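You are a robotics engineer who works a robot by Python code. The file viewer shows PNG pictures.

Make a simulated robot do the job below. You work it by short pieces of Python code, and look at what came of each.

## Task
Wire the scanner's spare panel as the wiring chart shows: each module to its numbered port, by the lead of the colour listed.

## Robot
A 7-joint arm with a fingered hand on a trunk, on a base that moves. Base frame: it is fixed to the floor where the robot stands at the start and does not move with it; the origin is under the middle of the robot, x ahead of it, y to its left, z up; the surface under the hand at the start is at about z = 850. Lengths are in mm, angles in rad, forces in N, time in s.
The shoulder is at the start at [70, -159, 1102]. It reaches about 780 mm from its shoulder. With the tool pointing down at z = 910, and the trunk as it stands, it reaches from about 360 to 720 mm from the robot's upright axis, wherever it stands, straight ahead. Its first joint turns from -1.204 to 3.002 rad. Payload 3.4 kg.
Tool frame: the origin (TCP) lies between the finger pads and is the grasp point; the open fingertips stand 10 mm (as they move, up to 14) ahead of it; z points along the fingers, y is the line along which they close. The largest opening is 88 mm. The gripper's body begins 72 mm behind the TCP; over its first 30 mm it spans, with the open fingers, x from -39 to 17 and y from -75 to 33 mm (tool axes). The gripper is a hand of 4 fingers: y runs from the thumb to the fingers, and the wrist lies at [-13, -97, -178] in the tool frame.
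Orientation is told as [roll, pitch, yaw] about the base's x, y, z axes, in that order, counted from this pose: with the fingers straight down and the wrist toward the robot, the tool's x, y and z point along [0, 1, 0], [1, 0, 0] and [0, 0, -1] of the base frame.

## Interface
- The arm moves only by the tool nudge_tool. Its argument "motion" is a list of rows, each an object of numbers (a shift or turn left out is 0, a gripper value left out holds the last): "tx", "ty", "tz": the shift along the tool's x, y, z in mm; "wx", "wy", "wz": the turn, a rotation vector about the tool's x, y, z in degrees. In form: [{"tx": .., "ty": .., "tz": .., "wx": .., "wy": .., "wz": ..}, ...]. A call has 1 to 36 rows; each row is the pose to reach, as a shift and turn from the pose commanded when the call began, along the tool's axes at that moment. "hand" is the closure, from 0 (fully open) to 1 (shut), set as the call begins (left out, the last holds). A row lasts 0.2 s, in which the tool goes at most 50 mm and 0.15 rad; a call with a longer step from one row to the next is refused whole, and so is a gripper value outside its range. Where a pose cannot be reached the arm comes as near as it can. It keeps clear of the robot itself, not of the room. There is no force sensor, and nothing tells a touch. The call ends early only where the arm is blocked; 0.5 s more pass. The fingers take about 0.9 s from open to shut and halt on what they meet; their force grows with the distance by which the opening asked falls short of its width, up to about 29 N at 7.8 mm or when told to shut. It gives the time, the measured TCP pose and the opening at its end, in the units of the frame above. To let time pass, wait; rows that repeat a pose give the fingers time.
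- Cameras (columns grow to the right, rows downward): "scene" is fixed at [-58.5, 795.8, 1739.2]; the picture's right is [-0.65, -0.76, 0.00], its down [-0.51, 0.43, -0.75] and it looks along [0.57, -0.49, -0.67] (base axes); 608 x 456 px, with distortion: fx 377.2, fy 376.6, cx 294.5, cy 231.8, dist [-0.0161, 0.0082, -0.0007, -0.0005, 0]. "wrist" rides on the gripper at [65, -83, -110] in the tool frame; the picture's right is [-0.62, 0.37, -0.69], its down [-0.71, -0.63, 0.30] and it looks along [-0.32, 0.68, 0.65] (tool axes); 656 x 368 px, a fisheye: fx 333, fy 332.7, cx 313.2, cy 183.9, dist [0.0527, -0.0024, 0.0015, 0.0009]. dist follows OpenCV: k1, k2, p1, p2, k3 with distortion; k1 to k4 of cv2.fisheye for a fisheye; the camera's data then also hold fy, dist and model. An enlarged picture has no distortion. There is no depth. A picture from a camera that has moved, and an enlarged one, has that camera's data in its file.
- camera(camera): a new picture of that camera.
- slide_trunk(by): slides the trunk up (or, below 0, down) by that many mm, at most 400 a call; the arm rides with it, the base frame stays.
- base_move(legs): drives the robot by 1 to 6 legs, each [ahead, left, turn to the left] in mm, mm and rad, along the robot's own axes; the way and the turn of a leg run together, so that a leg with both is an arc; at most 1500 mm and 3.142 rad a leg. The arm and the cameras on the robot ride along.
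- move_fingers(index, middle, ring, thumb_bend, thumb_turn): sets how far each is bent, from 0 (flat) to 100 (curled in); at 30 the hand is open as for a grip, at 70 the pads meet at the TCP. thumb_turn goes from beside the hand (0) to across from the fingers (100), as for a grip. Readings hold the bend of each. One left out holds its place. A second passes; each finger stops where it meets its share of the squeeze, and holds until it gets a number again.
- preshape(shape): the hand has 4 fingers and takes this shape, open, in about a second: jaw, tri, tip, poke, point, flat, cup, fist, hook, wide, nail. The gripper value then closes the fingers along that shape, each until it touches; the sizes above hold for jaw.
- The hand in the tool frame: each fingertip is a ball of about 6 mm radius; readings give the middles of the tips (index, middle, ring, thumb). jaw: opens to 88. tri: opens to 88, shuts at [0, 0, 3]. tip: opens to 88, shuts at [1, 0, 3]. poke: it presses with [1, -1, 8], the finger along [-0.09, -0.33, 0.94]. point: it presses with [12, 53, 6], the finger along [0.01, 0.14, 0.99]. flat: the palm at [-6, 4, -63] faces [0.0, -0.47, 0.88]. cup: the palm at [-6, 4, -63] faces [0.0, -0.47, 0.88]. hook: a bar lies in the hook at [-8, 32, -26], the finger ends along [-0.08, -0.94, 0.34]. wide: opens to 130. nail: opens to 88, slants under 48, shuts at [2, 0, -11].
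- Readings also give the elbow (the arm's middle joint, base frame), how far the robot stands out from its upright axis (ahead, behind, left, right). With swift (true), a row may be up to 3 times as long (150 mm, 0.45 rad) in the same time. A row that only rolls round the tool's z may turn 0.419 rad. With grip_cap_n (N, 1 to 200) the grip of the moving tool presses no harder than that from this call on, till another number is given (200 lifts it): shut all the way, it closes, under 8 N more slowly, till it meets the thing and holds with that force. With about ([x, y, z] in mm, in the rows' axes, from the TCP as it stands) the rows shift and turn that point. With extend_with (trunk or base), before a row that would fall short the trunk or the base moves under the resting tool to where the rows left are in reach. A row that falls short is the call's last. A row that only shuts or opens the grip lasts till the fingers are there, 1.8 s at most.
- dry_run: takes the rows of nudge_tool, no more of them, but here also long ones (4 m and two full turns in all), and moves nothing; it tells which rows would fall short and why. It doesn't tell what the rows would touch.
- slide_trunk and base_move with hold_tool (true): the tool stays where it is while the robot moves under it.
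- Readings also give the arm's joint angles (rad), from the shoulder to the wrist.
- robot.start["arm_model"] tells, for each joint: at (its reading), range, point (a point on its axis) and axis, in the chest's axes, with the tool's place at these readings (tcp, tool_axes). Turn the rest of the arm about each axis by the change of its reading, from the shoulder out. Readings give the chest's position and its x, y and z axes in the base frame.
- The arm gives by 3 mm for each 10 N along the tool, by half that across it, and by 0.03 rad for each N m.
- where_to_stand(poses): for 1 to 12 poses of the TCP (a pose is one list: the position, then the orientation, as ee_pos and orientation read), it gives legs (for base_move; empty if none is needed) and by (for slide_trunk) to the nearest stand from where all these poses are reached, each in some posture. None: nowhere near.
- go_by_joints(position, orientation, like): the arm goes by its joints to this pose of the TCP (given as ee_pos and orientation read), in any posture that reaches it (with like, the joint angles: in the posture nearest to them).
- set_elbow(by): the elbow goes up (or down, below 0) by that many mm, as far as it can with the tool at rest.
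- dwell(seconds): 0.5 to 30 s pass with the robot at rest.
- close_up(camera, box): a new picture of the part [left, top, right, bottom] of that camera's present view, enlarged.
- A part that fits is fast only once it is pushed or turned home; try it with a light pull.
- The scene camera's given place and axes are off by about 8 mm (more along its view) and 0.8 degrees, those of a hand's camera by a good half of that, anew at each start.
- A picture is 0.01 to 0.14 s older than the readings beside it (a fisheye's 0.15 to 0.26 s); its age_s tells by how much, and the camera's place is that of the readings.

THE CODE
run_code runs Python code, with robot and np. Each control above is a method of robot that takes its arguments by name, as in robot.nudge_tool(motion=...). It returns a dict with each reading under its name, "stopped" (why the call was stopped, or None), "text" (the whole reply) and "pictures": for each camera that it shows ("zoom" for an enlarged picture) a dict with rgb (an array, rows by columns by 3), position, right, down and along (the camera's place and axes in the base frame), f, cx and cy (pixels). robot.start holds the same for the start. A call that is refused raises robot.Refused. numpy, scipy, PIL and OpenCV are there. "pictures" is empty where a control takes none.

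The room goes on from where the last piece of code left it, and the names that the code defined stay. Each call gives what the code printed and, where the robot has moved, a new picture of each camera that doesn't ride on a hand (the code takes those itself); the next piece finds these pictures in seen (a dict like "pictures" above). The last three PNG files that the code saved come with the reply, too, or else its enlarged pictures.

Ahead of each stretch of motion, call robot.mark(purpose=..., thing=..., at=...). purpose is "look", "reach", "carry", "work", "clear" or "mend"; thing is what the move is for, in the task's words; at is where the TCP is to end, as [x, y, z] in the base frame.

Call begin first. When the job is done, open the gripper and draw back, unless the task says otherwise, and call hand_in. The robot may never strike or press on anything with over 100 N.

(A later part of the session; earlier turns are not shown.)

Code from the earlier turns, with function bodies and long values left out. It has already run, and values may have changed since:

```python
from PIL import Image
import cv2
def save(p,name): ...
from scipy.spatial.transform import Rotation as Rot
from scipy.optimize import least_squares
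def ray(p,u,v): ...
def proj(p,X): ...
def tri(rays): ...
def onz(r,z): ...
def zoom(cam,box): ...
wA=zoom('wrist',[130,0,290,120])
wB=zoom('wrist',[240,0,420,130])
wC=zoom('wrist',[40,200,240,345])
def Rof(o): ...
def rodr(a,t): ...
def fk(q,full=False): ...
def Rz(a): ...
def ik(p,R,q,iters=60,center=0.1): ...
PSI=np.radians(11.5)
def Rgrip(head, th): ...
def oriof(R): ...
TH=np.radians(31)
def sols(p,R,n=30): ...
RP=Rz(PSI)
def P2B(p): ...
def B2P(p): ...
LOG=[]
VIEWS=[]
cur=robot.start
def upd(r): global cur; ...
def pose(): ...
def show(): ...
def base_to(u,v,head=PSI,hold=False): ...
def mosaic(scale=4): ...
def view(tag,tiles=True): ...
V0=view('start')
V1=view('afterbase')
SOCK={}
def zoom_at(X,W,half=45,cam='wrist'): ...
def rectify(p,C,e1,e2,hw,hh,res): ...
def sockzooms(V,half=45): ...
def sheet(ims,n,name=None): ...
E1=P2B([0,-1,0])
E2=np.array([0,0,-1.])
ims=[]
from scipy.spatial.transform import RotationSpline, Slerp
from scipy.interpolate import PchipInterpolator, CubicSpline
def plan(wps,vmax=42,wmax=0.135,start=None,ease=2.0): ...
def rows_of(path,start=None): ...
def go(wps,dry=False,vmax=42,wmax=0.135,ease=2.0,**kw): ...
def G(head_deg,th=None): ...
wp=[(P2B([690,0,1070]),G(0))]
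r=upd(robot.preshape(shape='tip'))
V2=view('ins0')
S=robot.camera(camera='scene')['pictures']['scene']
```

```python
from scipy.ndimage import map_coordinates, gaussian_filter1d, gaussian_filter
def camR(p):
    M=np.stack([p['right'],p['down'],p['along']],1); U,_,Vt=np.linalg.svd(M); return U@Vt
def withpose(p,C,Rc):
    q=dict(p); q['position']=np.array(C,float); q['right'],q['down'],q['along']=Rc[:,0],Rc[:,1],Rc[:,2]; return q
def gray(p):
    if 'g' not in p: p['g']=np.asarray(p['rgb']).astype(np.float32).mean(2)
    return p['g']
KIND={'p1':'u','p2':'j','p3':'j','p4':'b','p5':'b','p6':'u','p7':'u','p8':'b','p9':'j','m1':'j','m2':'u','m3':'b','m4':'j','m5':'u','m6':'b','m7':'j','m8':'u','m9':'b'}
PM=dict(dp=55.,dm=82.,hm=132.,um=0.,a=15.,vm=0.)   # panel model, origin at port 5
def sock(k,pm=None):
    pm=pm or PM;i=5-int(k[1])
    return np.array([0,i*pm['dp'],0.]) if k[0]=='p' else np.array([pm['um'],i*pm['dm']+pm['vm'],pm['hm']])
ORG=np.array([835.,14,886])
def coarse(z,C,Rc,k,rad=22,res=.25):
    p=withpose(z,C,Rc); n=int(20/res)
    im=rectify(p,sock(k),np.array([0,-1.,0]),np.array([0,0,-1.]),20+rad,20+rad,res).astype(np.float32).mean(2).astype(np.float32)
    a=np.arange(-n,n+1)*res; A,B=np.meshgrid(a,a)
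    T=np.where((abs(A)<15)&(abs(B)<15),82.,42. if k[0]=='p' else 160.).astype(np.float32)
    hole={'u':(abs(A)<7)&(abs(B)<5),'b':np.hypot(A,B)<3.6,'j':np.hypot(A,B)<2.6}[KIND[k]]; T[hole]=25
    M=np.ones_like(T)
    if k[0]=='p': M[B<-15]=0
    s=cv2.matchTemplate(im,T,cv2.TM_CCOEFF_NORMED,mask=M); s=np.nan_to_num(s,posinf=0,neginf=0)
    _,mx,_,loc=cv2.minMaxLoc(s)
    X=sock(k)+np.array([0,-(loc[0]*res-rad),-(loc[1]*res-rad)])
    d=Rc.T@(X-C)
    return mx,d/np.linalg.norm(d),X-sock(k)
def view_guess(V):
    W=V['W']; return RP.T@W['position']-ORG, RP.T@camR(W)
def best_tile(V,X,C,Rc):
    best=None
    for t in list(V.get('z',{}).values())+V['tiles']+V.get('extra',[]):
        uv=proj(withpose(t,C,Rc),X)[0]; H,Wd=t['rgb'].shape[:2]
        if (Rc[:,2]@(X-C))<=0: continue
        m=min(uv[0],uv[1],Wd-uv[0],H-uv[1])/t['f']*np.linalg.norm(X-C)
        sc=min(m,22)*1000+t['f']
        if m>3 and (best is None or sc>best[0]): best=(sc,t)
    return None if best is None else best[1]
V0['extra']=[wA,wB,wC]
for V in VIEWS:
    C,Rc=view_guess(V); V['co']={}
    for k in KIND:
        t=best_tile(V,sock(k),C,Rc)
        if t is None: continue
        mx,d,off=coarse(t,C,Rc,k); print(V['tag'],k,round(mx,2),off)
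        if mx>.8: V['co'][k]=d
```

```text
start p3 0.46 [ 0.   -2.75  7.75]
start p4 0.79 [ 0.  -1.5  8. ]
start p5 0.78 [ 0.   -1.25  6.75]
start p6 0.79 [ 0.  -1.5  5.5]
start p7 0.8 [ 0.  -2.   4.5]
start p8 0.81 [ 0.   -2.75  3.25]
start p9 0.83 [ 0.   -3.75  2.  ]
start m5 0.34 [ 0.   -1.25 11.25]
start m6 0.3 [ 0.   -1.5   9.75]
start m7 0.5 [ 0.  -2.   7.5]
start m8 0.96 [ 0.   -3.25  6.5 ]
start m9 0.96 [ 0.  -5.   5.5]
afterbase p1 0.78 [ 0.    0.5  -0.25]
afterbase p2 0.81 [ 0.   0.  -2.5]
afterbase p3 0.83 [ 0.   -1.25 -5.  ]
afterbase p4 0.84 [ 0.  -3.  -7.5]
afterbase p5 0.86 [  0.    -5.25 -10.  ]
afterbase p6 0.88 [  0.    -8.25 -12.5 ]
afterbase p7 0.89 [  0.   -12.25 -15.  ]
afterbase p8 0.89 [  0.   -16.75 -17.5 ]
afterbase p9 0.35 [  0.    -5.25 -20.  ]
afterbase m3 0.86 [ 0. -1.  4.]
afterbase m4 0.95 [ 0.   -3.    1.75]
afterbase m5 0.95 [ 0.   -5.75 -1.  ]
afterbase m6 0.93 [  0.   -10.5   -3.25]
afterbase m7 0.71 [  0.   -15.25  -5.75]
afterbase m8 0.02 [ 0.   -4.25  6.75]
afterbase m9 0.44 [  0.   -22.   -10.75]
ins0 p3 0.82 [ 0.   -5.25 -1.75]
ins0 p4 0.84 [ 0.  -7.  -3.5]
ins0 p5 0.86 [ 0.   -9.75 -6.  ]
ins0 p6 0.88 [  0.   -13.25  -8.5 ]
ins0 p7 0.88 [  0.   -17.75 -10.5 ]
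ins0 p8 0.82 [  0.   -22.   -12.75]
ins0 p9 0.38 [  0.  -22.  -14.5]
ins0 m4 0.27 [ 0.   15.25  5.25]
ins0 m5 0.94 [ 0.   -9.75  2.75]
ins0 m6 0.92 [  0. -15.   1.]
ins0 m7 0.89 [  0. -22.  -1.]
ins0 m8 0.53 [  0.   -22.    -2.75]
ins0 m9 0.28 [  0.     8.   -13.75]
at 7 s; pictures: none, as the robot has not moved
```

```python
def upd_pose(C,Rc,x): return C+x[:3], Rot.from_rotvec(x[3:6]/200).as_matrix()@Rc
def pnp_centers(co,C,Rc,prior=.003):
    ks=list(co)
    def f(x):
        C2,R2=upd_pose(C,Rc,x); r=[]
        for k in ks:
            d=R2.T@(sock(k)-C2); r+=list(np.cross(d/np.linalg.norm(d),co[k])*300)
        return np.r_[r,x*prior]
    s=least_squares(f,np.zeros(6),loss='soft_l1',f_scale=.3); return upd_pose(C,Rc,s.x)
SIDES=[(np.array([0,1.,0]),np.array([0,0,1.])),(np.array([0,-1.,0]),np.array([0,0,1.])),(np.array([0,0,1.]),np.array([0,1.,0])),(np.array([0,0,-1.]),np.array([0,1.,0]))]
def edge_obs(V,C,Rc,win=1.5,keys=None):
    obs=[]
    for k in (keys or KIND):
        t=best_tile(V,sock(k),C,Rc)
        if t is None: continue
        p=withpose(t,C,Rc); g=gray(t); H,Wd=g.shape
        for si,(n,e) in enumerate(SIDES):
            for s in np.arange(-10,10.1,2.5):
                if k[0]=='p' and si==2 and abs(s)<9: continue
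                X=sock(k)+n*PM['a']+e*s
                u0,u1,u2=proj(p,np.array([X,X+e,X+n]))
                tg=(u1-u0); tl=np.linalg.norm(tg); tg/=tl; nn=np.array([-tg[1],tg[0]]); sc=(u2-u0)@nn
                if sc<0: nn=-nn; sc=-sc
                wpx=max(win*sc,3.5); ss=np.arange(-wpx-3,wpx+3.01,.25); ts=np.linspace(-1,1,5)*tl
                U=u0+ss[:,None,None]*nn+ts[None,:,None]*tg
                if U.min()<1 or U[...,0].max()>Wd-2 or U[...,1].max()>H-2: continue
                pr=map_coordinates(g,[U[...,1],U[...,0]],order=1).mean(1)
                gr=gaussian_filter1d(pr,3.2,order=1)*(1 if k[0]=='m' else -1)
                j=12+np.argmax(gr[12:-12])
                if j<=12 or j>=len(ss)-13: continue
                inn=pr[j-12:j-8].mean(); out=pr[j+9:j+13].mean()
                if k[0]=='p' and not(1.35<inn/out<2.8 and 50<inn<125): continue
                if k[0]=='m' and not(1.5<out/inn<2.7 and 50<inn<125): continue
                dj=.5*(gr[j-1]-gr[j+1])/(gr[j-1]-2*gr[j]+gr[j+1]-1e-9)
                uv=u0+(ss[j]+dj*.25)*nn
                d=np.array([(uv[0]-t['cx'])/t['f'],(uv[1]-t['cy'])/t['f'],1]); dn=np.linalg.norm(d)
                obs.append((k,si,d/dn,t['f']*dn**1.5))
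    return obs
def pack(obs):
    return dict(isM=np.array([o[0][0]=='m' for o in obs]),i=np.array([5-int(o[0][1]) for o in obs]),n=np.array([SIDES[o[1]][0] for o in obs]),e=np.array([SIDES[o[1]][1] for o in obs]),d=np.array([o[2] for o in obs]),w=np.array([o[3] for o in obs]),k=np.array([o[0] for o in obs]))
def edge_res(O,C,Rc,pm):
    m=O['isM'];X=np.stack([np.where(m,pm['um'],0),np.where(m,O['i']*pm['dm']+pm['vm'],O['i']*pm['dp']),np.where(m,pm['hm'],0)],1)
    X=X+O['n']*np.where(m,pm['a'],pm.get('ap',pm['a']))[:,None]
    N=np.cross(X-C,O['e']);N/=np.linalg.norm(N,axis=1)[:,None]; sg=np.sign((N*O['n']).sum(1))
    return ((O['d']@Rc.T)*N).sum(1)*O['w']*sg-pm.get('eb',0)*np.where(m,-1,1)
def fit_view(V,C,Rc,wins=(2,1,.5),prior=1e-3,keys=None):
    for win in wins:
        O=pack(edge_obs(V,C,Rc,win,keys))
        s=least_squares(lambda x:np.r_[edge_res(O,*upd_pose(C,Rc,x),PM),x*prior],np.zeros(6),loss='cauchy' if win<1.5 else 'soft_l1',f_scale=.5)
        C,Rc=upd_pose(C,Rc,s.x)
    V['O']=O;V['C']=C;V['Rc']=Rc;r=edge_res(O,C,Rc,PM)
    V['cov']=np.linalg.inv(s.jac.T@s.jac)*(1.48*np.median(abs(r)))**2
    return len(r),np.median(abs(r))*1.48
for V in VIEWS:
    C,Rc=view_guess(V)
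    for it in range(2):
        co={}
        for k in KIND:
            t=best_tile(V,sock(k),C,Rc)
            if t is None: continue
            mx,d,off=coarse(t,C,Rc,k,rad=22 if it==0 else 8)
            if mx>.75 and abs(off).max()<21: co[k]=d
        C,Rc=pnp_centers(co,C,Rc)
    print(V['tag'],list(co),C-view_guess(V)[0],fit_view(V,C,Rc))
for it in range(3):
    def f(x):
        pm=dict(PM,dm=x[0],hm=x[1],um=x[2],a=x[3],vm=x[4],ap=x[5],eb=x[6])
        return np.concatenate([edge_res(V['O'],*upd_pose(V['C'],V['Rc'],x[7+6*i:13+6*i]),pm) for i,V in enumerate(VIEWS)])
    s=least_squares(f,np.r_[PM['dm'],PM['hm'],PM['um'],PM['a'],PM['vm'],PM.get('ap',15),PM.get('eb',0),np.zeros(6*len(VIEWS))],loss='cauchy',f_scale=.5)
    x=s.x;PM.update(dm=x[0],hm=x[1],um=x[2],a=x[3],vm=x[4],ap=x[5],eb=x[6]);print(PM)
    for i,V in enumerate(VIEWS):
        print(V['tag'],fit_view(V,*upd_pose(V['C'],V['Rc'],x[7+6*i:13+6*i]),wins=(1,.5)),V['C']-view_guess(V)[0],np.degrees(Rot.from_matrix(V['Rc']@view_guess(V)[1].T).as_rotvec()),np.sqrt(np.diag(V['cov']))[:3])
```

```text
start ['p4', 'p9', 'm7', 'm8', 'm9'] [ -4.35  -6.4  -20.03] (207, np.float64(0.13609033533527))
afterbase ['m3', 'm4', 'm5', 'm6', 'm9'] [  5.25   3.7  -11.24] (213, np.float64(0.5194262993773763))
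ins0 ['p9', 'm5', 'm6', 'm7', 'm8', 'm9'] [  4.7    3.77 -10.98] (244, np.float64(0.5141001401192529))
{'dp': 55.0, 'dm': np.float64(81.59501685702772), 'hm': np.float64(133.79465967798112), 'um': np.float64(0.7407261012614165), 'a': np.float64(14.810244797581163), 'vm': np.float64(0.08887437834794056), 'ap': np.float64(14.229953044485054), 'eb': np.float64(0.08629541459329358)}
start (255, np.float64(0.09499727296240586)) [ 6.8  -3.07 -8.25] [-0.26  0.26  1.  ] [0.05 0.05 0.06]
afterbase (207, np.float64(0.14021980531628486)) [10.04  3.46 -7.42] [-0.24  0.21  1.08] [0.02 0.01 0.01]
ins0 (281, np.float64(0.46377303186123703)) [ 7.26  3.86 -8.22] [-0.08  0.45  1.07] [0.06 0.04 0.06]
{'dp': 55.0, 'dm': np.float64(81.39824158161939), 'hm': np.float64(134.83913442843453), 'um': np.float64(0.3192609386862462), 'a': np.float64(14.785272140294554), 'vm': np.float64(0.12799498559512007), 'ap': np.float64(13.904850473670146), 'eb': np.float64(0.12005575511875816)}
start (286, np.float64(0.11065250510594961)) [ 8.67 -2.38 -5.68] [-0.28  0.57  0.97] [0.06 0.05 0.06]
afterbase (197, np.float64(0.18933817816610082)) [10.69  3.5  -6.47] [-0.24  0.38  1.08] [0.02 0.02 0.01]
ins0 (244, np.float64(0.2556954347892001)) [ 6.89  3.19 -7.47] [0.1  0.41 1.1 ] [0.03 0.02 0.03]
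{'dp': 55.0, 'dm': np.float64(81.40036139542077), 'hm': np.float64(134.84396383366524), 'um': np.float64(0.05832880052198411), 'a': np.float64(14.795292931716856), 'vm': np.float64(0.24879213421977425), 'ap': np.float64(13.866220993597043), 'eb': np.float64(0.16667635748127999)}
start (283, np.float64(0.11176056955257606)) [ 8.09 -2.   -6.4 ] [-0.31  0.47  0.95] [0.06 0.05 0.06]
afterbase (204, np.float64(0.13696640984945702)) [ 9.99  3.68 -6.79] [-0.25  0.26  1.08] [0.01 0.01 0.01]
ins0 (249, np.float64(0.23180876619881438)) [ 6.36  3.35 -7.8 ] [0.09 0.31 1.1 ] [0.03 0.02 0.03]
at 7 s; pictures: none, as the robot has not moved
```

```python
for n,a,b in [('redB',(230,303),(315,212)),('redA',(128,202),(255,149))]:
    A=B2P(onz(ray(wC,*a),846));B=B2P(onz(ray(wC,*b),846));print(n,A,B,np.degrees(np.arctan2(*(A-B)[1::-1])))
wp=[(P2B([590,-70,1000]),G(-95))]
go(wp,dry=True)
go(wp,hand=0.6)
print(cur['bend'],cur['fingertips'])
V3=view('mid'); save(V3['W'],'a.png')
S=robot.camera(camera='scene')['pictures']['scene']
V3['S']=zoom_at(pose()[0]+np.array([0,0,40]),S,40,'scene'); save(V3['S'],'b.png')
```

```text
redB [ 494.72 -151.43  846.  ] [ 541.5 -156.9  846. ] 173.33548901743296
redA [513.95 -98.56 846.  ] [ 554.26 -121.16  846.  ] 150.72072012509162
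15 every row is in reach
fingertips at the last pose, as now bent (base frame): [[543.0, 41.0, 1001.0], [591.0, 74.0, 1031.0], [594.0, 89.0, 1027.0], [641.0, 54.0, 1001.0]]
15 rows; err [-1.76 -0.08  2.1 ] [-0.07  0.16 -0.05]
t 10.7 P [ 588.24  -70.08 1002.1 ] ori [0.542, -0.003, -3.029] gap 34.9 q [2.4  0.05 0.5  1.55 2.77 1.79 0.87] base [184.8, 83.8, 0.207]
[54.0, 93.0, 95.0, 55.0, 100.0] [[0.1, 23.3, 3.8], [-8.1, -3.1, -38.6], [-21.8, -6.0, -46.7], [-0.1, -24.5, 1.8]]
at 11 s; pictures: scene, a.png, b.png
```

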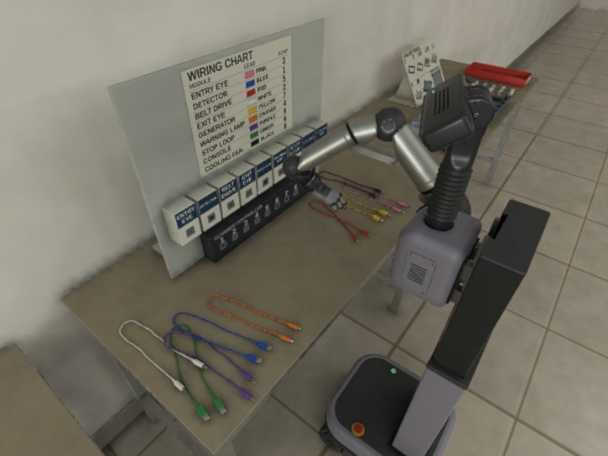

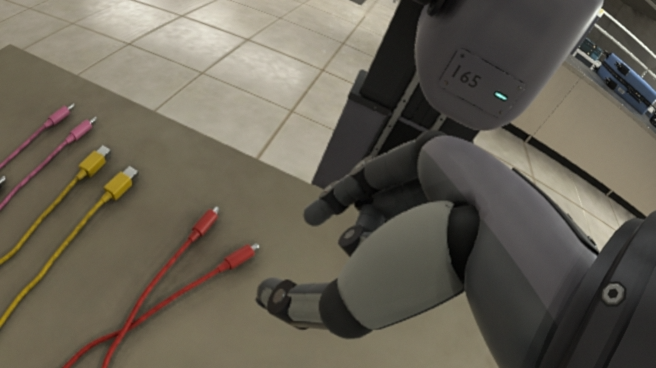

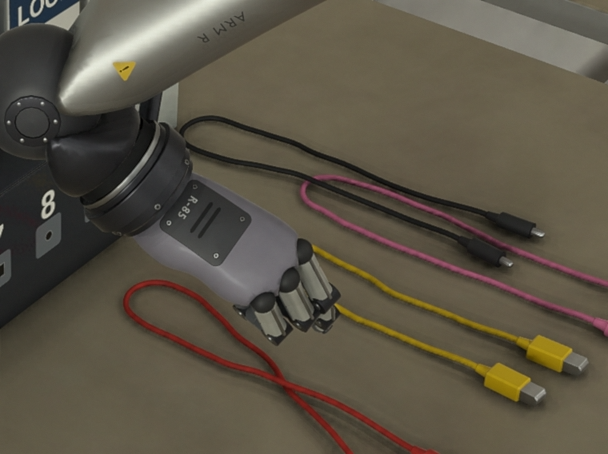

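```python
def zbox(u,v,half,cam='wrist'):
    Wd,H=(656,368) if cam=='wrist' else (608,456)
    x0=min(max(u-half,0),Wd-2*half); y0=min(max(v-half,0),H-2*half)
    return zoom(cam,[x0,y0,x0+2*half,y0+2*half])
V3['red']=zbox(222,238,48);V3['yel']=zbox(104,175,42);V3['pink']=zbox(66,122,36)
save(V3['red'],'a.png');save(V3['yel'],'b.png');save(V3['pink'],'c.png')
```

```text
at 11 s; pictures: a.png, b.png, c.png
```

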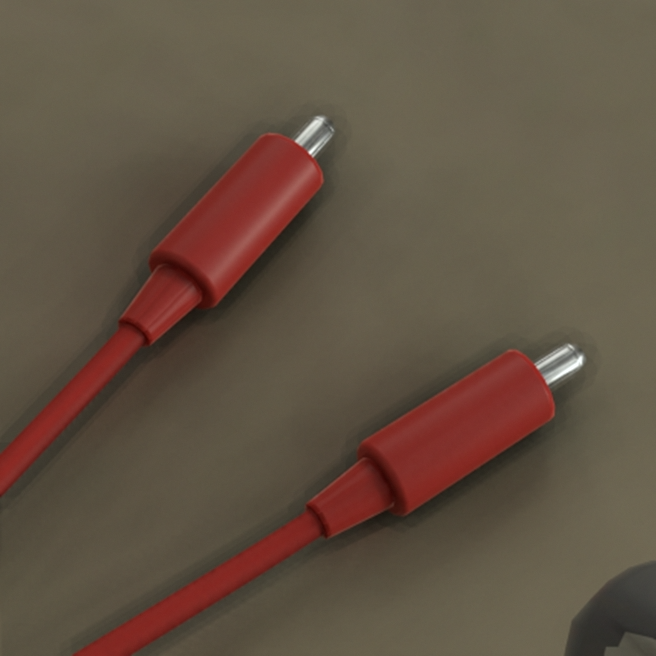

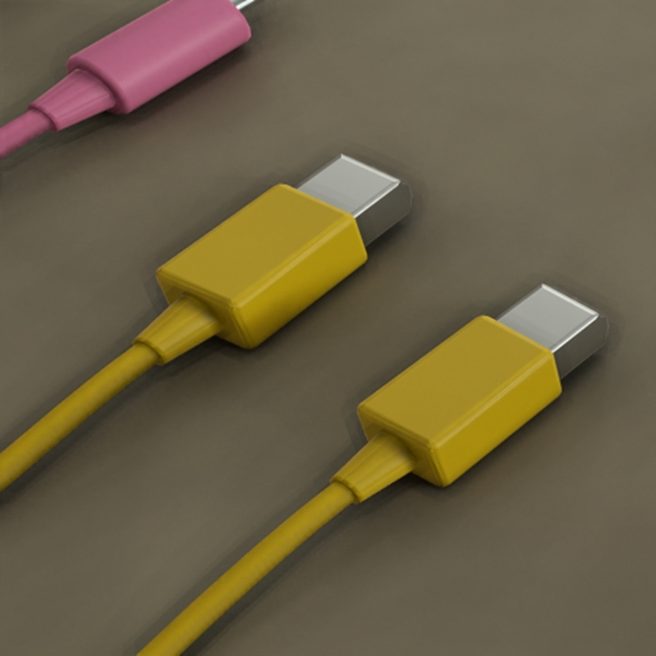

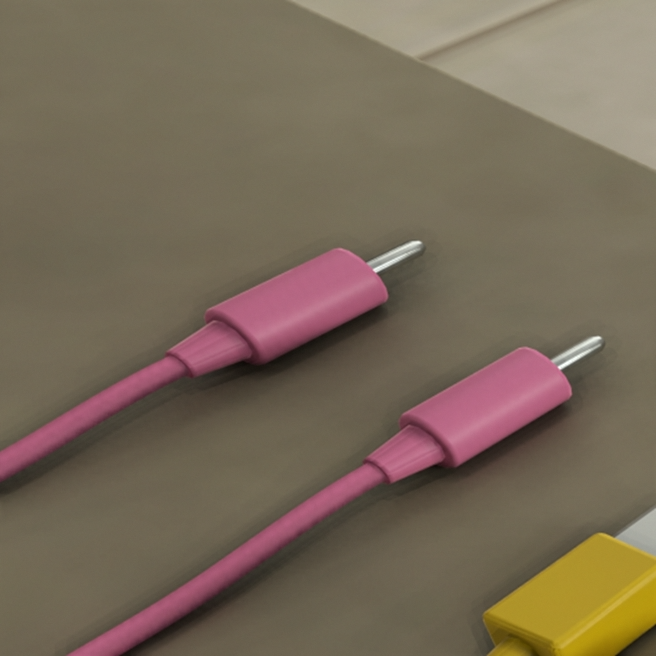

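```python
wp=[(P2B([522,-153,920]),G(-186.5))]
go(wp,dry=True)
go(wp)
print(cur['bend'],cur['fingertips'])
V4=view('pre_red'); sockzooms(V4,40); save(V4['W'],'a.png')
S=robot.camera(camera='scene')['pictures']['scene']
V4['S']=zoom_at(pose()[0]+np.array([0,0,0]),S,36,'scene'); save(V4['S'],'b.png')
V4['red']=zoom_at(P2B([520,-135,850]),V4['W'],60); save(V4['red'],'c.png')
```

```text
14 every row is in reach
fingertips at the last pose, as now bent (base frame): [[539.0, -23.0, 917.0], [570.0, -46.0, 949.0], [585.0, -48.0, 948.0], [544.0, -70.0, 918.0]]
14 rows; err [ 0.91  0.59 -0.7 ] [0.51 0.1  0.05]
t 13.9 P [ 522.91 -152.41  919.3 ] ori [0.542, -0.009, 1.659] gap 34.9 q [2.43 1.21 0.43 1.92 2.6  1.29 2.09] base [184.8, 83.8, 0.207]
[54.0, 93.0, 95.0, 55.0, 100.0] [[0.1, 23.3, 3.8], [-8.1, -3.1, -38.6], [-21.8, -6.0, -46.7], [-0.1, -24.5, 1.8]]
at 14 s; pictures: scene, a.png, b.png, c.png
```

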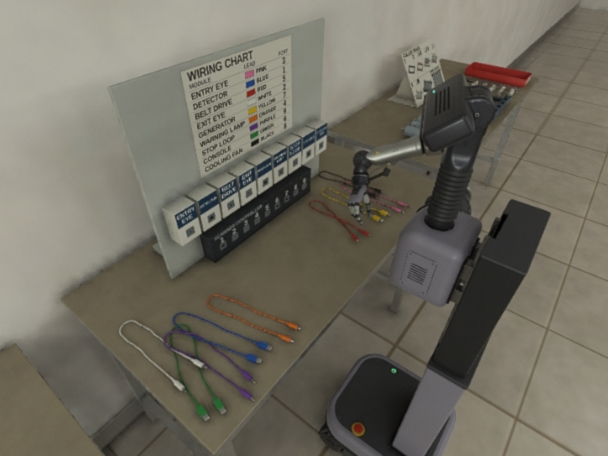

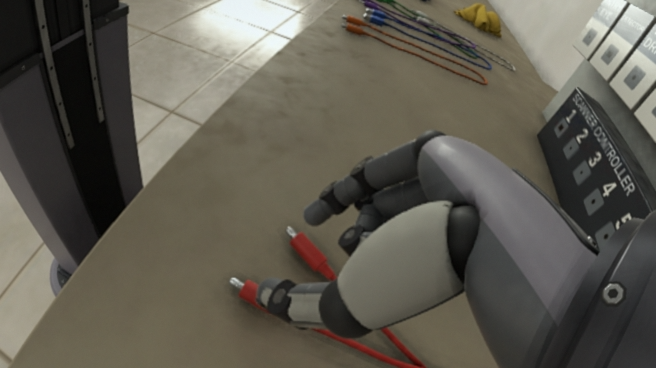

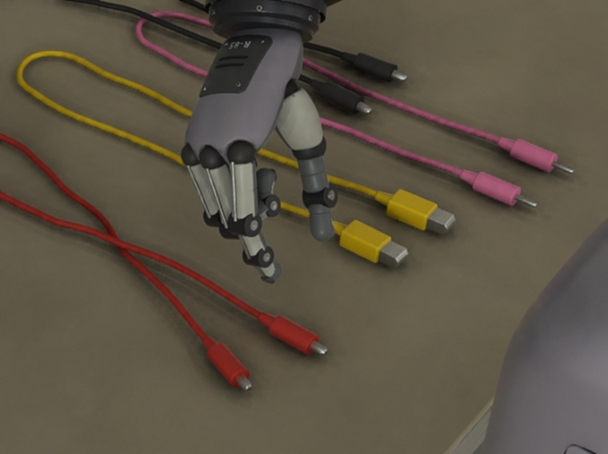

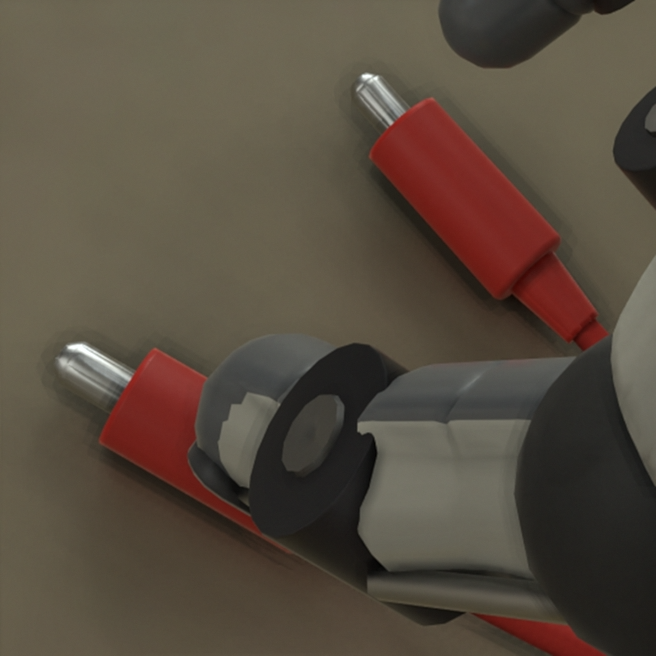

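```python
from scipy.spatial import ConvexHull
PL={'b':dict(L=27.,a=7.,b=5.,n=2.5,f=.7,r=2.75,l=9.5,c=2.,rt=1.3),
    'j':dict(L=25.,a=7.,b=5.,n=2.5,f=.7,r=1.75,l=14.,c=1.5,rt=.8),
    'u':dict(L=24.,a=8.,b=6.,f=.7,pa=6.,pb=4.,l=12.,c=1.5)}
ANG=np.linspace(0,2*np.pi,48,endpoint=False)
def ring(x,a,b,n=2):
    c,s=np.cos(ANG),np.sin(ANG)
    return np.stack([np.full(48,x),a*np.sign(c)*abs(c)**(2/n),b*np.sign(s)*abs(s)**(2/n)],1)
def rring(x,a,b,f):
    return np.array([[x,sy*(a-dy),sz*(b-dz)] for sy in(1,-1) for sz in(1,-1) for dy,dz in((0,f),(.3*f,.3*f),(f,0))])
def parts(kind,m=None):
    m=m or PL[kind]; f=m['f'];L=m['L']
    xs=[(0,f),(-.3*f,.3*f),(-f,0),(-L+f,0),(-L+.3*f,.3*f),(-L,f)]
    if kind=='u':
        body=np.vstack([rring(x,m['a']-d,m['b']-d,f) for x,d in xs])
        pin=np.vstack([rring(0,m['pa'],m['pb'],.1),rring(m['l']-m['c'],m['pa'],m['pb'],.1),rring(m['l'],m['pa']-m.get('cw',m['c']),m['pb']-m.get('cw',m['c']),.1)])
    else:
        body=np.vstack([ring(x,m['a']-d,m['b']-d,m['n']) for x,d in xs])
        pin=np.vstack([ring(0,m['r'],m['r']),ring(m['l']-m['c'],m['r'],m['r']),ring(m['l'],m['rt'],m['rt'])])
    return [body,pin]
COL=dict(red=(140,32,30),pink=(170,85,115),yellow=(160,135,15),orange=(180,90,25),blue=(30,65,135),purple=(90,45,120),green=(35,105,45),white=(185,185,170),black=(35,35,35))
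def likeness(rgb,col):
    rgb=np.asarray(rgb,float)
    if col=='white': return np.clip((rgb.min(-1)-105)/40,0,1)
    if col=='black': return np.clip((58-rgb.max(-1))/16,0,1)
    c=np.array(COL[col],float);c/=c.sum(); ch=rgb/(rgb.sum(-1,keepdims=True)+6); t=np.array([.36,.345,.295])
    dv=c-t; s=((ch-t)@dv)/(dv@dv); off=np.linalg.norm((ch-t)-s[...,None]*dv,axis=-1)/np.linalg.norm(dv)
    return np.clip(s,0,1)*(off<.6)
def pix(t,Xc): return np.stack([t['cx']+t['f']*Xc[:,0]/Xc[:,2],t['cy']+t['f']*Xc[:,1]/Xc[:,2]],1)
def plug_obs(t,kind,col,T,R,win=2.,step=.7,usepin=True,m=None,excl=None):
    # T,R: plug pose in camera axes
    P_=parts(kind,m); rgb=np.asarray(t['rgb']).astype(np.float32); H,Wd=rgb.shape[:2]; sc=t['f']/T[2]; obs=[]
    uvs=[pix(t,p@R.T+T) for p in P_]; hs=[ConvexHull(u).vertices for u in uvs]
    L=(m or PL[kind])['L']
    rel=np.vstack([ring(-L,5.2,4.6),ring(-L-12,3.4,3.4)]); ur=pix(t,rel@R.T+T); polys=[uvs[0][hs[0]].astype(np.float32),uvs[1][hs[1]].astype(np.float32),ur[ConvexHull(ur).vertices].astype(np.float32)]
    for pi in ((0,1) if usepin else (0,)):
        u=uvs[pi];h=hs[pi];cen=u[h].mean(0);acc=0
        for i,j in zip(h,np.roll(h,-1)):
            e=u[j]-u[i];ln=np.linalg.norm(e)
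            if ln<1e-6: continue
            n=np.array([e[1],-e[0]])/ln
            if n@(u[i]-cen)<0:n=-n
            while acc<ln:
                a=acc/ln;acc+=step*sc;q=u[i]+a*e
                if any(cv2.pointPolygonTest(polys[o],(float(q[0]),float(q[1])),True)>-.5*sc for o in range(3) if o!=pi): continue
                if excl is not None and excl(q,pi): continue
                wp_=max(win*sc*(1 if pi==0 else .6),2.5); ss=np.arange(-wp_-4,wp_+4.01,.25)
                U=q+ss[:,None,None]*n+np.array([-1,0,1])[None,:,None]*e/ln*1.5
                if U.min()<1 or U[...,0].max()>Wd-2 or U[...,1].max()>H-2: continue
                pr=np.stack([map_coordinates(rgb[...,c],[U[...,1],U[...,0]],order=1).mean(1) for c in range(3)],1)
                gv=gaussian_filter1d(pr,3.2,axis=0,order=1)*4; gm=np.linalg.norm(gv,axis=1); idx=np.arange(16,len(ss)-16)
                if pi==0:
                    lk=likeness(pr,col); d=lk[idx-12]-lk[idx+12]; ok=(d>.4)&(lk[idx-12]>.55)
                    if col not in('white','black'):
                        o=pr[idx+14]; ok&=((o[:,0]-o[:,2])/o.sum(1)>.045)|(o.sum(1)>380)
                        c=np.array(COL[col],float);c-=c.mean()/96*np.array([107,100,80]);c/=np.linalg.norm(c); gm=abs(gv@c)
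                    elif col=='black':
                        o=pr[idx+14]; ok&=((o[:,0]-o[:,2])/o.sum(1)>.045)|(o.sum(1)>380)
                    scv=gm[idx]*ok
                else: scv=gm[idx]*(gm[idx]>2.5)
                pk=(gm[idx]>=gm[idx-1])&(gm[idx]>=gm[idx+1]); scv=scv*pk
                if scv.max()<=0: continue
                if pi==1:
                    cand=idx[scv>max(.25*scv.max(),2.5)]; jj=cand[-1]
                else: jj=idx[np.argmax(scv)]
                dj=.5*(gm[jj-1]-gm[jj+1])/(gm[jj-1]-2*gm[jj]+gm[jj+1]-1e-9)
                obs.append((pi,i,j,a,*n,*(q+(ss[jj]+dj*.25)*n)))
            acc-=ln
    return np.array(obs).reshape(-1,8)
def plug_res(t,kind,O,T,R,m=None):
    P_=parts(kind,m); A=np.vstack(P_); off=np.where(O[:,0]==1,len(P_[0]),0)
    u=pix(t,A@R.T+T); q=u[(O[:,1]+off).astype(int)]*(1-O[:,3:4])+u[(O[:,2]+off).astype(int)]*O[:,3:4]
    return ((O[:,6:8]-q)*O[:,4:6]).sum(1)*np.where(O[:,0]==1,.5,1)
def overlay(t,kind,T,R,O=None,m=None,im=None):
    im=np.asarray(t['rgb']).astype(np.uint8).copy() if im is None else im
    for p in parts(kind,m):
        u=pix(t,p@R.T+T);cv2.polylines(im,[(u[ConvexHull(u).vertices]*16).astype(np.int32)],True,(0,255,255),1,cv2.LINE_AA,4)
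    if O is not None:
        for o in O: cv2.circle(im,(int(o[6]*16),int(o[7]*16)),24,(255,255,0),-1,cv2.LINE_AA,4)
    return im
# hand-picked pin tips
tips={'redB':[(V0,wC,231,303),(V3,V3['red'],325,121),(V4,V4['red'],59,355)],'redA':[(V0,wC,128,202),(V3,V3['red'],580,352),(V4,V4['red'],364,76)],
'pinkA':[(V0,wC,580,537),(V3,V3['pink'],603,340)],'pinkB':[(V0,wC,647.5,568),(V3,V3['pink'],422,245)]}
for k,v in tips.items():
    X,e=tri([ray(t,a,b) for _,t,a,b in v]);print(k,B2P(X),np.round(e,1))
C,Rc=view_guess(V4); C=C+[5,3,-7]; Rc=Rz(np.radians(1.05))@Rc
co={}
for k in KIND:
    t=best_tile(V4,sock(k),C,Rc)
    if t is None: continue
    mx,d,off=coarse(t,C,Rc,k);print(k,round(mx,2),off)
    if mx>.72: co[k]=d
C,Rc=pnp_centers(co,C,Rc,.03);print(fit_view(V4,C,Rc),V4['C']-view_guess(V4)[0],np.sqrt(np.diag(V4['cov'])))
for V in VIEWS:
    p=np.array(V['rd']['ee_pos']);R=Rof(V['rd']['orientation']);print(V['tag'],R.T@(V['W']['position']-p),(R.T@camR(V['W'])).T.ravel()*100)
```

```text
redB [ 492.34 -153.91  852.72] [3.1 1.2 2.1]
redA [ 511.97 -101.05  852.76] [2.2 1.3 1.1]
pinkA [ 457.4  -343.19  858.55] [1. 1.]
pinkB [ 454.13 -386.76  859.18] [0.8 0.8]
p1 0.72 [ 0.   -7.    3.25]
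p2 0.75 [ 0.  -5.5  3. ]
p3 0.76 [ 0.   -3.75  2.25]
p4 0.76 [ 0.   -2.75  2.  ]
p5 0.5 [ 0.   -3.5   2.25]
p6 0.27 [ 0.   -5.75  4.75]
p7 0.31 [  0.     5.75 -22.  ]
p8 0.42 [  0.    3.5 -22. ]
m1 0.77 [  0.   -12.75   0.75]
m2 0.8 [ 0.   -9.25  1.  ]
m3 0.84 [ 0.  -6.5  1. ]
m4 0.27 [ 0. -5. 22.]
(134, np.float64(0.16673011947972635)) [ 13.15   1.05 -10.5 ] [0.47 0.09 0.1  0.02 0.03 0.13]
start [  64.82  -83.5  -108.77] [-62.01  36.88 -69.24 -71.4  -63.09  30.35 -32.5   68.26  65.46]
afterbase [  64.05  -83.19 -108.85] [-62.13  36.82 -69.17 -71.36 -63.05  30.53 -32.37  68.33  65.45]
ins0 [  63.02  -81.56 -109.02] [-61.97  36.66 -69.4  -71.37 -63.1   30.41 -32.64  68.37  65.27]
mid [  66.28  -83.23 -107.93] [-61.72  36.94 -69.47 -71.67 -62.83  30.27 -32.47  68.47  65.25]
pre_red [  66.62  -84.35 -107.27] [-61.88  37.08 -69.25 -71.51 -63.08  30.12 -32.52  68.16  65.55]
at 14 s; pictures: none, as the robot has not moved
```

```python
RN=np.array([[-.6193,.3688,-.6931],[-.7147,-.6303,.3032],[-.325,.6832,.6539]]).T
U_,_,Vt_=np.linalg.svd(RN);RN=U_@Vt_; TN=np.array([65.,-83,-108.5])
def toolpose(V,src):
    if src=='ee': return np.array(V['rd']['ee_pos'],float),Rof(V['rd']['orientation'])
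    R=camR(V['W'])@RN.T; return V['W']['position']-R@TN,R
def rv(x): return Rot.from_rotvec(x).as_matrix()
PLUGS={'redA':('b','red',[(0,wC),(3,V3['red']),(4,V4['red'])],[512,-101,853],150.7),'redB':('b','red',[(0,wC),(3,V3['red']),(4,V4['red'])],[492.3,-154,853],173.3)}
def BA(src,OB=None,x0=None,verbose=True):
    nV=5
    def unpack(x):
        d={};d['Tc']=TN+x[0:3];d['Rc']=rv(x[3:6]/200)@RN
        d['org']=np.array([827,11,893])+x[6:9];d['Rp']=Rz(PSI+x[9]/200)
        s=1+x[10]/100; d['pm']=dict(dp=55*s,dm=(81.4+x[11])*s,hm=(134.8+x[12])*s,um=x[13],a=(14.8+x[14])*s,ap=(13.87+x[15])*s,vm=0,eb=x[16])
        d['cams']=[]
        for i,V in enumerate(VIEWS[:nV]):
            p,R=toolpose(V,src); e=x[20+6*i:26+6*i]; p=p+e[:3];R=rv(e[3:]/200)@R
            if i==0: p=Rz(x[19]/200)@p+np.r_[x[17:19],0];R=Rz(x[19]/200)@R
            d['cams'].append((p+R@d['Tc'],R@d['Rc']))
        d['tips']={k:P2B(x[50+3*j:53+3*j]) for j,k in enumerate(tips)}
        d['m']=dict(PL['b']); 
        for j,k in enumerate(['L','a','b','n','r','l','c','rt']): d['m'][k]=PL['b'][k]+x[62+j]
        d['plugs']={}
        for j,k in enumerate(PLUGS):
            e=x[70+3*j:73+3*j];R=RP@Rz(np.radians(PLUGS[k][4])+e[0]/20)@rv([e[1]/20,e[2]/20,0]); d['plugs'][k]=(d['tips'][k]-R[:,0]*d['m']['l'],R)
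        return d
    def f(x):
        d=unpack(x);r=[]
        for V,(C,Rc) in zip(VIEWS,d['cams']):
            if 'O' in V: r.append(edge_res(V['O'],d['Rp'].T@(C-RP@d['org']),d['Rp'].T@Rc,d['pm'])/.5)
        for k,v in tips.items():
            for V,t,a,b in v:
                C,Rc=d['cams'][[id(q) for q in VIEWS].index(id(V))]; r.append((proj(withpose(t,C,Rc),d['tips'][k])[0]-[a,b])/2)
        if OB:
            for (k,vi),(t,O) in OB.items():
                C,Rc=d['cams'][vi];T,R=d['plugs'][k]; r.append(plug_res(t,'b',O,Rc.T@(T-C),Rc.T@R,d['m'])/1.)
        r=np.concatenate(r); r=np.sign(r)*np.sqrt(np.log1p(r**2))
        return np.r_[r,x[0:3]/4,x[3:6]/1.6,x[13]/1,x[17:20]/[3,3,.6],x[20:50]/np.tile([.6,.6,.6,.4,.4,.4],5),x[62:70]/2,x[70:76]/np.tile([2,1,.4],2),(x[52]-x[55])/.15,(x[58]-x[61])/.3,(x[52]-x[58])/.7]
    if x0 is None:
        x0=np.zeros(76);x0[50:62]=[492,-154,853,512,-101,853,457,-343,855,454,-387,855];x0[9]=-3.6
        # start from each view's own panel fit
        def g(y):
            x=x0.copy();x[:50]=y;d=unpack(x);r=[]
            for V,(C,Rc) in zip(VIEWS,d['cams']):
                if 'O' in V: r+=[(d['Rp'].T@(C-RP@d['org'])-V['C'])/.2,Rot.from_matrix(d['Rp'].T@Rc@V['Rc'].T).as_rotvec()*1000]
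            return np.r_[np.concatenate(r),y[0:3]/4,y[3:6]/1.6,y[10:17]*100,y[17:20]/[3,3,.6],y[20:50]/.6]
        x0[:50]=least_squares(g,x0[:50]).x
    s=least_squares(f,x0,max_nfev=60);x=s.x;d=unpack(x);sd=np.sqrt(np.diag(np.linalg.inv(s.jac.T@s.jac)))
    if verbose:
        print(src,'cost',s.cost,'he',x[:6],'sd',sd[:6]);print(' org',d['org'],sd[6:9],'yaw',np.degrees(x[9]/200),{k:round(float(v),2) for k,v in d['pm'].items()},'sc sd',sd[10],'stand',x[17:20])
        print(x[20:50].reshape(5,6));print(x[50:62].reshape(4,3),sd[50:53]);print({k:round(float(v),2) for k,v in d['m'].items()},x[70:76])
    return x,d
xe,de=BA('ee');xc,dc=BA('cam')
```

```text
ee cost 198.74288738010173 he [-0.65  4.02  1.44  1.12 -0.62 -0.7 ] sd [0.67 0.53 1.74 0.29 0.19 0.61]
 org [827.08   7.8  898.  ] [0.7  0.78 1.93] yaw -1.086841072027615 {'dp': 53.94, 'dm': 79.84, 'hm': 132.18, 'um': 0.01, 'a': 14.5, 'ap': 13.62, 'vm': 0.0, 'eb': 0.07} sc sd 0.25274973545821583 stand [-0.46  3.18 -0.66]
[[-0.02  0.13 -0.2  -0.31  0.08 -0.44]
 [ 1.03 -0.03  0.07  0.4  -0.24 -0.8 ]
 [-0.83  0.28 -0.6  -0.38  0.27 -1.57]
 [ 0.37 -0.2   0.06 -0.02 -0.11  0.35]
 [-0.54 -0.17  0.68  0.15  0.22  2.48]]
[[ 493.59 -153.09  856.55]
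 [ 512.82 -100.89  856.57]
 [ 458.02 -342.75  856.92]
 [ 454.58 -386.56  856.95]] [0.61 0.58 2.04]
{'L': 27.0, 'a': 7.0, 'b': 5.0, 'n': 2.5, 'f': 0.7, 'r': 2.75, 'l': 9.5, 'c': 2.0, 'rt': 1.3} [0. 0. 0. 0. 0. 0.]
cam cost 184.76773902218326 he [-0.95  2.92  1.92  1.09 -0.74 -1.07] sd [0.67 0.52 1.74 0.28 0.19 0.61]
 org [826.14   6.98 895.96] [0.69 0.78 1.93] yaw -1.0137798775809381 {'dp': 54.21, 'dm': 80.22, 'hm': 132.83, 'um': 0.0, 'a': 14.57, 'ap': 13.69, 'vm': 0.0, 'eb': 0.07} sc sd 0.2503599955306876 stand [-0.93  1.45 -0.72]
[[-0.04  0.06 -0.21 -0.36  0.03 -0.38]
 [ 0.49 -0.13 -0.04 -0.   -0.21 -0.82]
 [-0.27  0.3  -0.19 -0.02  0.16 -1.15]
 [-0.08 -0.11  0.22 -0.06  0.07  0.15]
 [-0.11 -0.12  0.23  0.32  0.47  2.21]]
[[ 491.51 -154.87  853.63]
 [ 510.81 -102.17  853.65]
 [ 456.01 -346.65  853.83]
 [ 452.68 -390.87  853.85]] [0.61 0.57 2.04]
{'L': 27.0, 'a': 7.0, 'b': 5.0, 'n': 2.5, 'f': 0.7, 'r': 2.75, 'l': 9.5, 'c': 2.0, 'rt': 1.3} [0. 0. 0. 0. 0. 0.]
at 14 s; pictures: none, as the robot has not moved
```

```python
PV=[V for V in VIEWS if 'O' in V]
PM.update(dc['pm'])
for V in PV:
    i=[id(q) for q in VIEWS].index(id(V));C,Rc=dc['cams'][i]
    print(V['tag'],fit_view(V,dc['Rp'].T@(C-RP@dc['org']),dc['Rp'].T@Rc,wins=(2,1,.7)))
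def scaled(O,s,cx=0,cy=0):
    d=O['d']/O['d'][:,2:]; d=d*[1/s,1/s,1]+[cx,cy,0]; return dict(O,d=d/np.linalg.norm(d,axis=1)[:,None])
for free in (0,1):
    def f(x):
        pm=dict(PM,dm=x[0],hm=x[1],um=x[2],a=x[3],vm=x[4],ap=x[5],eb=x[6])
        return np.r_[np.concatenate([edge_res(scaled(V['O'],1+x[7]/100*free),*upd_pose(V['C'],V['Rc'],x[8+6*i:14+6*i]),pm) for i,V in enumerate(PV)]),x[7]*1e-3]
    s=least_squares(f,np.r_[PM['dm'],PM['hm'],PM['um'],PM['a'],PM['vm'],PM['ap'],PM['eb'],0,np.zeros(6*len(PV))],loss='cauchy',f_scale=.3,x_scale='jac')
    x=s.x;print('cost',s.cost,x[:8],x[8:].reshape(-1,6))
    pm=dict(PM,dm=x[0],hm=x[1],um=x[2],a=x[3],vm=x[4],ap=x[5],eb=x[6])
    for i,V in enumerate(PV):
        r=edge_res(scaled(V['O'],1+x[7]/100*free),*upd_pose(V['C'],V['Rc'],x[8+6*i:14+6*i]),pm);O=V['O']
        if not free: print(V['tag'],' '.join('%s:%s'%(k,','.join('%.1f'%np.median(r[(O['k']==k)&((O['n']==sd[0]).all(1))]) if ((O['k']==k)&((O['n']==sd[0]).all(1))).any() else '-' for sd in SIDES)) for k in dict.fromkeys(O['k'])))
```

```text
start (287, np.float64(0.10950942632920095))
afterbase (196, np.float64(0.2527762307330676))
ins0 (244, np.float64(0.25616546585992406))
pre_red (136, np.float64(0.13761927621300438))
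cost 19.158298256280577 [ 80.25 132.83  -0.03  14.58   0.25  13.7    0.12  -0.  ] [[-0.06  0.7  -0.17 -0.19 -0.05 -0.17]
 [-0.3   0.35 -0.11 -0.06 -0.21 -0.03]
 [-0.01  0.36 -0.06 -0.09 -0.02 -0.06]
 [-0.09  0.07 -0.68  0.   -0.45  0.05]]
start p3:0.1,-0.1,-2.6,-0.0 p4:-0.1,0.0,-2.4,-0.0 p5:-0.5,-0.1,-,-0.0 p6:0.1,-0.0,-,-0.0 p7:0.0,0.2,-,-0.0 p8:-0.3,-0.1,-,0.0 p9:0.0,0.1,-,0.0 m7:-0.1,-0.0,-3.3,0.0 m8:0.1,-0.1,-2.8,-0.0 m9:0.0,0.0,-2.5,-0.1
afterbase p1:0.0,0.0,-0.0,- p2:-,-,-0.0,- p3:-,-,0.0,- p4:-,-,-0.0,- p5:-,-,-0.1,- p6:-,-,-0.1,- p7:-,-0.8,-0.1,- p8:-,-1.3,-0.1,- p9:1.1,-,-0.1,- m3:0.0,-0.1,0.0,- m4:-0.1,0.2,0.0,- m5:0.4,-0.6,-0.1,- m6:-0.0,0.0,0.0,- m7:-0.4,-,0.1,- m9:0.1,0.0,0.0,-3.9
ins0 p3:-,-,-,-0.6 p4:-,-,-,-0.5 p5:-,-,-,0.2 p6:-,-,-,0.2 p7:-,0.6,-,0.7 p8:-0.4,-0.2,-,-0.1 p9:0.0,-0.0,-,-0.1 m4:-,0.1,-,-0.0 m5:0.1,0.1,-,0.1 m6:0.0,-0.2,-,-0.3 m7:-0.4,0.5,-,0.6 m8:-0.1,0.0,-,-0.0 m9:0.1,-0.1,-,-0.0
pre_red p1:0.1,0.2,-,- p2:-0.5,0.0,-,- p3:0.1,-0.1,-,- p4:0.1,0.1,-,- p6:10.9,-,-,- m1:-,-,-,-0.0 m2:0.5,-0.2,-,0.0 m3:0.1,0.1,-,-0.0 m4:-0.1,0.0,-,0.0
cost 18.317717142586517 [ 80.18 133.07  -0.07  14.56  -0.09  13.7    0.11  -0.39] [[ 1.41 -0.52 -0.25 -0.07  0.35 -0.06]
 [ 0.42 -0.61 -0.7   0.1  -0.23  0.13]
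 [ 0.03 -0.73  0.04  0.28  0.15 -0.04]
 [ 0.66  0.6   1.18 -0.37  0.69  0.22]]
at 14 s; pictures: none, as the robot has not moved
```

```python
PM.update(ah=PM['a']-.4,aph=PM['ap']-.4,vm=0)
def halfsz(isM,vert,pm): return np.where(isM,np.where(vert,pm['ah'],pm['a']),np.where(vert,pm['aph'],pm['ap']))
import inspect
def edge_obs(V,C,Rc,win=1.5,keys=None):
    obs=[]
    for k in (keys or KIND):
        t=best_tile(V,sock(k),C,Rc)
        if t is None: continue
        p=withpose(t,C,Rc); g=gray(t); H,Wd=g.shape; rgb=t['rgb']
        for si,(n,e) in enumerate(SIDES):
            for s in np.arange(-9,9.1,2.):
                if k[0]=='p' and si==2 and abs(s)<8: continue
                X=sock(k)+n*halfsz(k[0]=='m',si>1,PM)+e*s
                u0,u1,u2=proj(p,np.array([X,X+e,X+n]))
                tg=(u1-u0); tl=np.linalg.norm(tg); tg/=tl; nn=np.array([-tg[1],tg[0]]); sc=(u2-u0)@nn
                if sc<0: nn=-nn; sc=-sc
                wpx=max(win*sc,3.5*win**.5); ss=np.arange(-wpx-3,wpx+3.01,.25); ts=np.linspace(-1,1,5)*tl*.8
                U=u0+ss[:,None,None]*nn+ts[None,:,None]*tg
                if U.min()<1 or U[...,0].max()>Wd-2 or U[...,1].max()>H-2: continue
                pr=map_coordinates(g,[U[...,1],U[...,0]],order=1).mean(1)
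                gr=gaussian_filter1d(pr,3.2,order=1)*(1 if k[0]=='m' else -1)
                j=12+np.argmax(gr[12:-12])
                if j<=12 or j>=len(ss)-13: continue
                inn=pr[j-12:j-8].mean(); out=pr[j+9:j+13].mean()
                if k[0]=='p' and not(1.35<inn/out<2.8 and 40<inn<125): continue
                if k[0]=='m' and not(1.5<out/inn<2.7 and 40<inn<125): continue
                dj=.5*(gr[j-1]-gr[j+1])/(gr[j-1]-2*gr[j]+gr[j+1]-1e-9)
                uv=u0+(ss[j]+dj*.25)*nn
                d=np.array([(uv[0]-t['cx'])/t['f'],(uv[1]-t['cy'])/t['f'],1]); dn=np.linalg.norm(d)
                obs.append((k,si,d/dn,t['f']*dn**1.5))
    return obs
def edge_res(O,C,Rc,pm):
    m=O['isM'];X=np.stack([np.where(m,pm['um'],0),np.where(m,O['i']*pm['dm']+pm['vm'],O['i']*pm['dp']),np.where(m,pm['hm'],0)],1)
    X=X+O['n']*halfsz(m,O['n'][:,2]!=0,pm)[:,None]
    N=np.cross(X-C,O['e']);N/=np.linalg.norm(N,axis=1)[:,None]; sg=np.sign((N*O['n']).sum(1))
    return ((O['d']@Rc.T)*N).sum(1)*O['w']*sg-pm.get('eb',0)*np.where(m,-1,1)
KEYS=['dm','hm','um','a','vm','ap','eb','ah','aph']
def refit_model(PV,win,loss,fs,rep=False):
    for V in PV: V['O']=pack(edge_obs(V,V['C'],V['Rc'],win))
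    n=len(KEYS)
    def f(x):
        pm=dict(PM,**dict(zip(KEYS,x)))
        return np.concatenate([edge_res(V['O'],*upd_pose(V['C'],V['Rc'],x[n+6*i:n+6+6*i]),pm) for i,V in enumerate(PV)])
    s=least_squares(f,np.r_[[PM[k] for k in KEYS],np.zeros(6*len(PV))],loss=loss,f_scale=fs,x_scale='jac');x=s.x
    PM.update(dict(zip(KEYS,map(float,x))));print(round(s.cost,1),{k:round(float(v),2) for k,v in PM.items()})
    for i,V in enumerate(PV):
        V['C'],V['Rc']=upd_pose(V['C'],V['Rc'],x[n+6*i:n+6+6*i])
        if rep: report(V)
def report(V):
    O=V['O'];r=edge_res(O,V['C'],V['Rc'],PM)
    print(V['tag'],len(r),round(1.48*np.median(abs(r)),2),' '.join('%s:%s'%(k,','.join('%.1f'%np.median(r[(O['k']==k)&((O['n']==sd[0]).all(1))]) if ((O['k']==k)&((O['n']==sd[0]).all(1))).any() else '-' for sd in SIDES)) for k in dict.fromkeys(O['k'])))
refit_model(PV,3,'soft_l1',1);refit_model(PV,2.5,'soft_l1',.5);refit_model(PV,1.5,'cauchy',.5);refit_model(PV,1,'cauchy',.3,True)
```

```text
78.2 {'dp': 54.21, 'dm': 80.32, 'hm': 132.62, 'um': -0.01, 'a': 14.6, 'vm': 0.12, 'ap': 13.65, 'eb': 0.16, 'ah': 13.98, 'aph': 12.83}
64.6 {'dp': 54.21, 'dm': 80.31, 'hm': 132.65, 'um': -0.0, 'a': 14.6, 'vm': 0.09, 'ap': 13.65, 'eb': 0.16, 'ah': 13.98, 'aph': 12.84}
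38.2 {'dp': 54.21, 'dm': 80.3, 'hm': 132.66, 'um': 0.0, 'a': 14.6, 'vm': 0.08, 'ap': 13.66, 'eb': 0.15, 'ah': 13.98, 'aph': 12.85}
26.3 {'dp': 54.21, 'dm': 80.29, 'hm': 132.69, 'um': 0.01, 'a': 14.6, 'vm': 0.07, 'ap': 13.66, 'eb': 0.14, 'ah': 13.98, 'aph': 12.85}
start 334 0.06 p3:0.5,-0.4,0.2,-0.0 p4:0.1,-0.1,0.1,-0.0 p5:-0.4,-0.1,0.1,-0.0 p6:0.2,0.1,0.1,-0.0 p7:0.0,0.4,0.1,0.0 p8:-0.3,0.0,0.0,0.0 p9:0.0,0.2,0.0,0.0 m7:0.0,-0.0,-0.0,0.0 m8:0.1,-0.1,-0.0,0.0 m9:0.1,-0.0,-0.0,0.0
afterbase 496 0.12 p1:0.0,0.3,-0.0,-0.1 p2:-0.7,-0.1,-0.0,0.0 p3:-0.1,-0.4,0.0,0.0 p4:0.1,0.9,-0.0,0.1 p5:-1.1,-0.6,-0.1,-0.0 p6:0.2,-0.1,-0.1,0.1 p7:0.3,0.5,-0.0,0.0 p8:-0.4,-0.2,-0.0,0.0 p9:0.2,-,-0.0,0.0 m3:0.1,-0.1,-0.0,-0.0 m4:-0.2,0.2,0.0,0.0 m5:0.3,-0.6,-0.1,-0.0 m6:-0.1,0.1,0.1,-0.0 m7:-0.5,-,0.1,0.1 m9:0.1,0.0,0.1,-0.0
ins0 427 0.22 p3:-,-0.8,0.6,-0.6 p4:0.1,0.5,0.5,-0.6 p5:-1.4,-0.3,-0.2,0.1 p6:-0.1,0.1,-0.5,0.5 p7:0.0,0.7,-0.7,0.7 p8:-0.3,-0.2,-0.0,-0.1 p9:0.3,-0.1,-0.1,-0.1 m4:-,0.1,0.1,-0.1 m5:0.0,-0.0,-0.1,0.1 m6:0.1,-0.3,0.2,-0.3 m7:-0.4,0.5,-0.4,0.5 m8:-0.1,0.1,0.0,-0.1 m9:0.1,-0.1,0.0,-0.1
pre_red 231 0.09 p1:0.1,0.3,0.1,-0.0 p2:-0.2,-0.1,0.0,-0.0 p3:0.5,-0.1,0.0,-0.0 p4:0.3,0.4,-0.0,0.0 p5:-0.7,-,0.1,0.0 p6:-0.6,-,-,- m1:-,-,-,0.0 m2:-0.1,0.2,-,0.0 m3:0.1,0.0,-,-0.0 m4:0.0,-0.0,0.1,0.0
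at 14 s; pictures: none, as the robot has not moved
```

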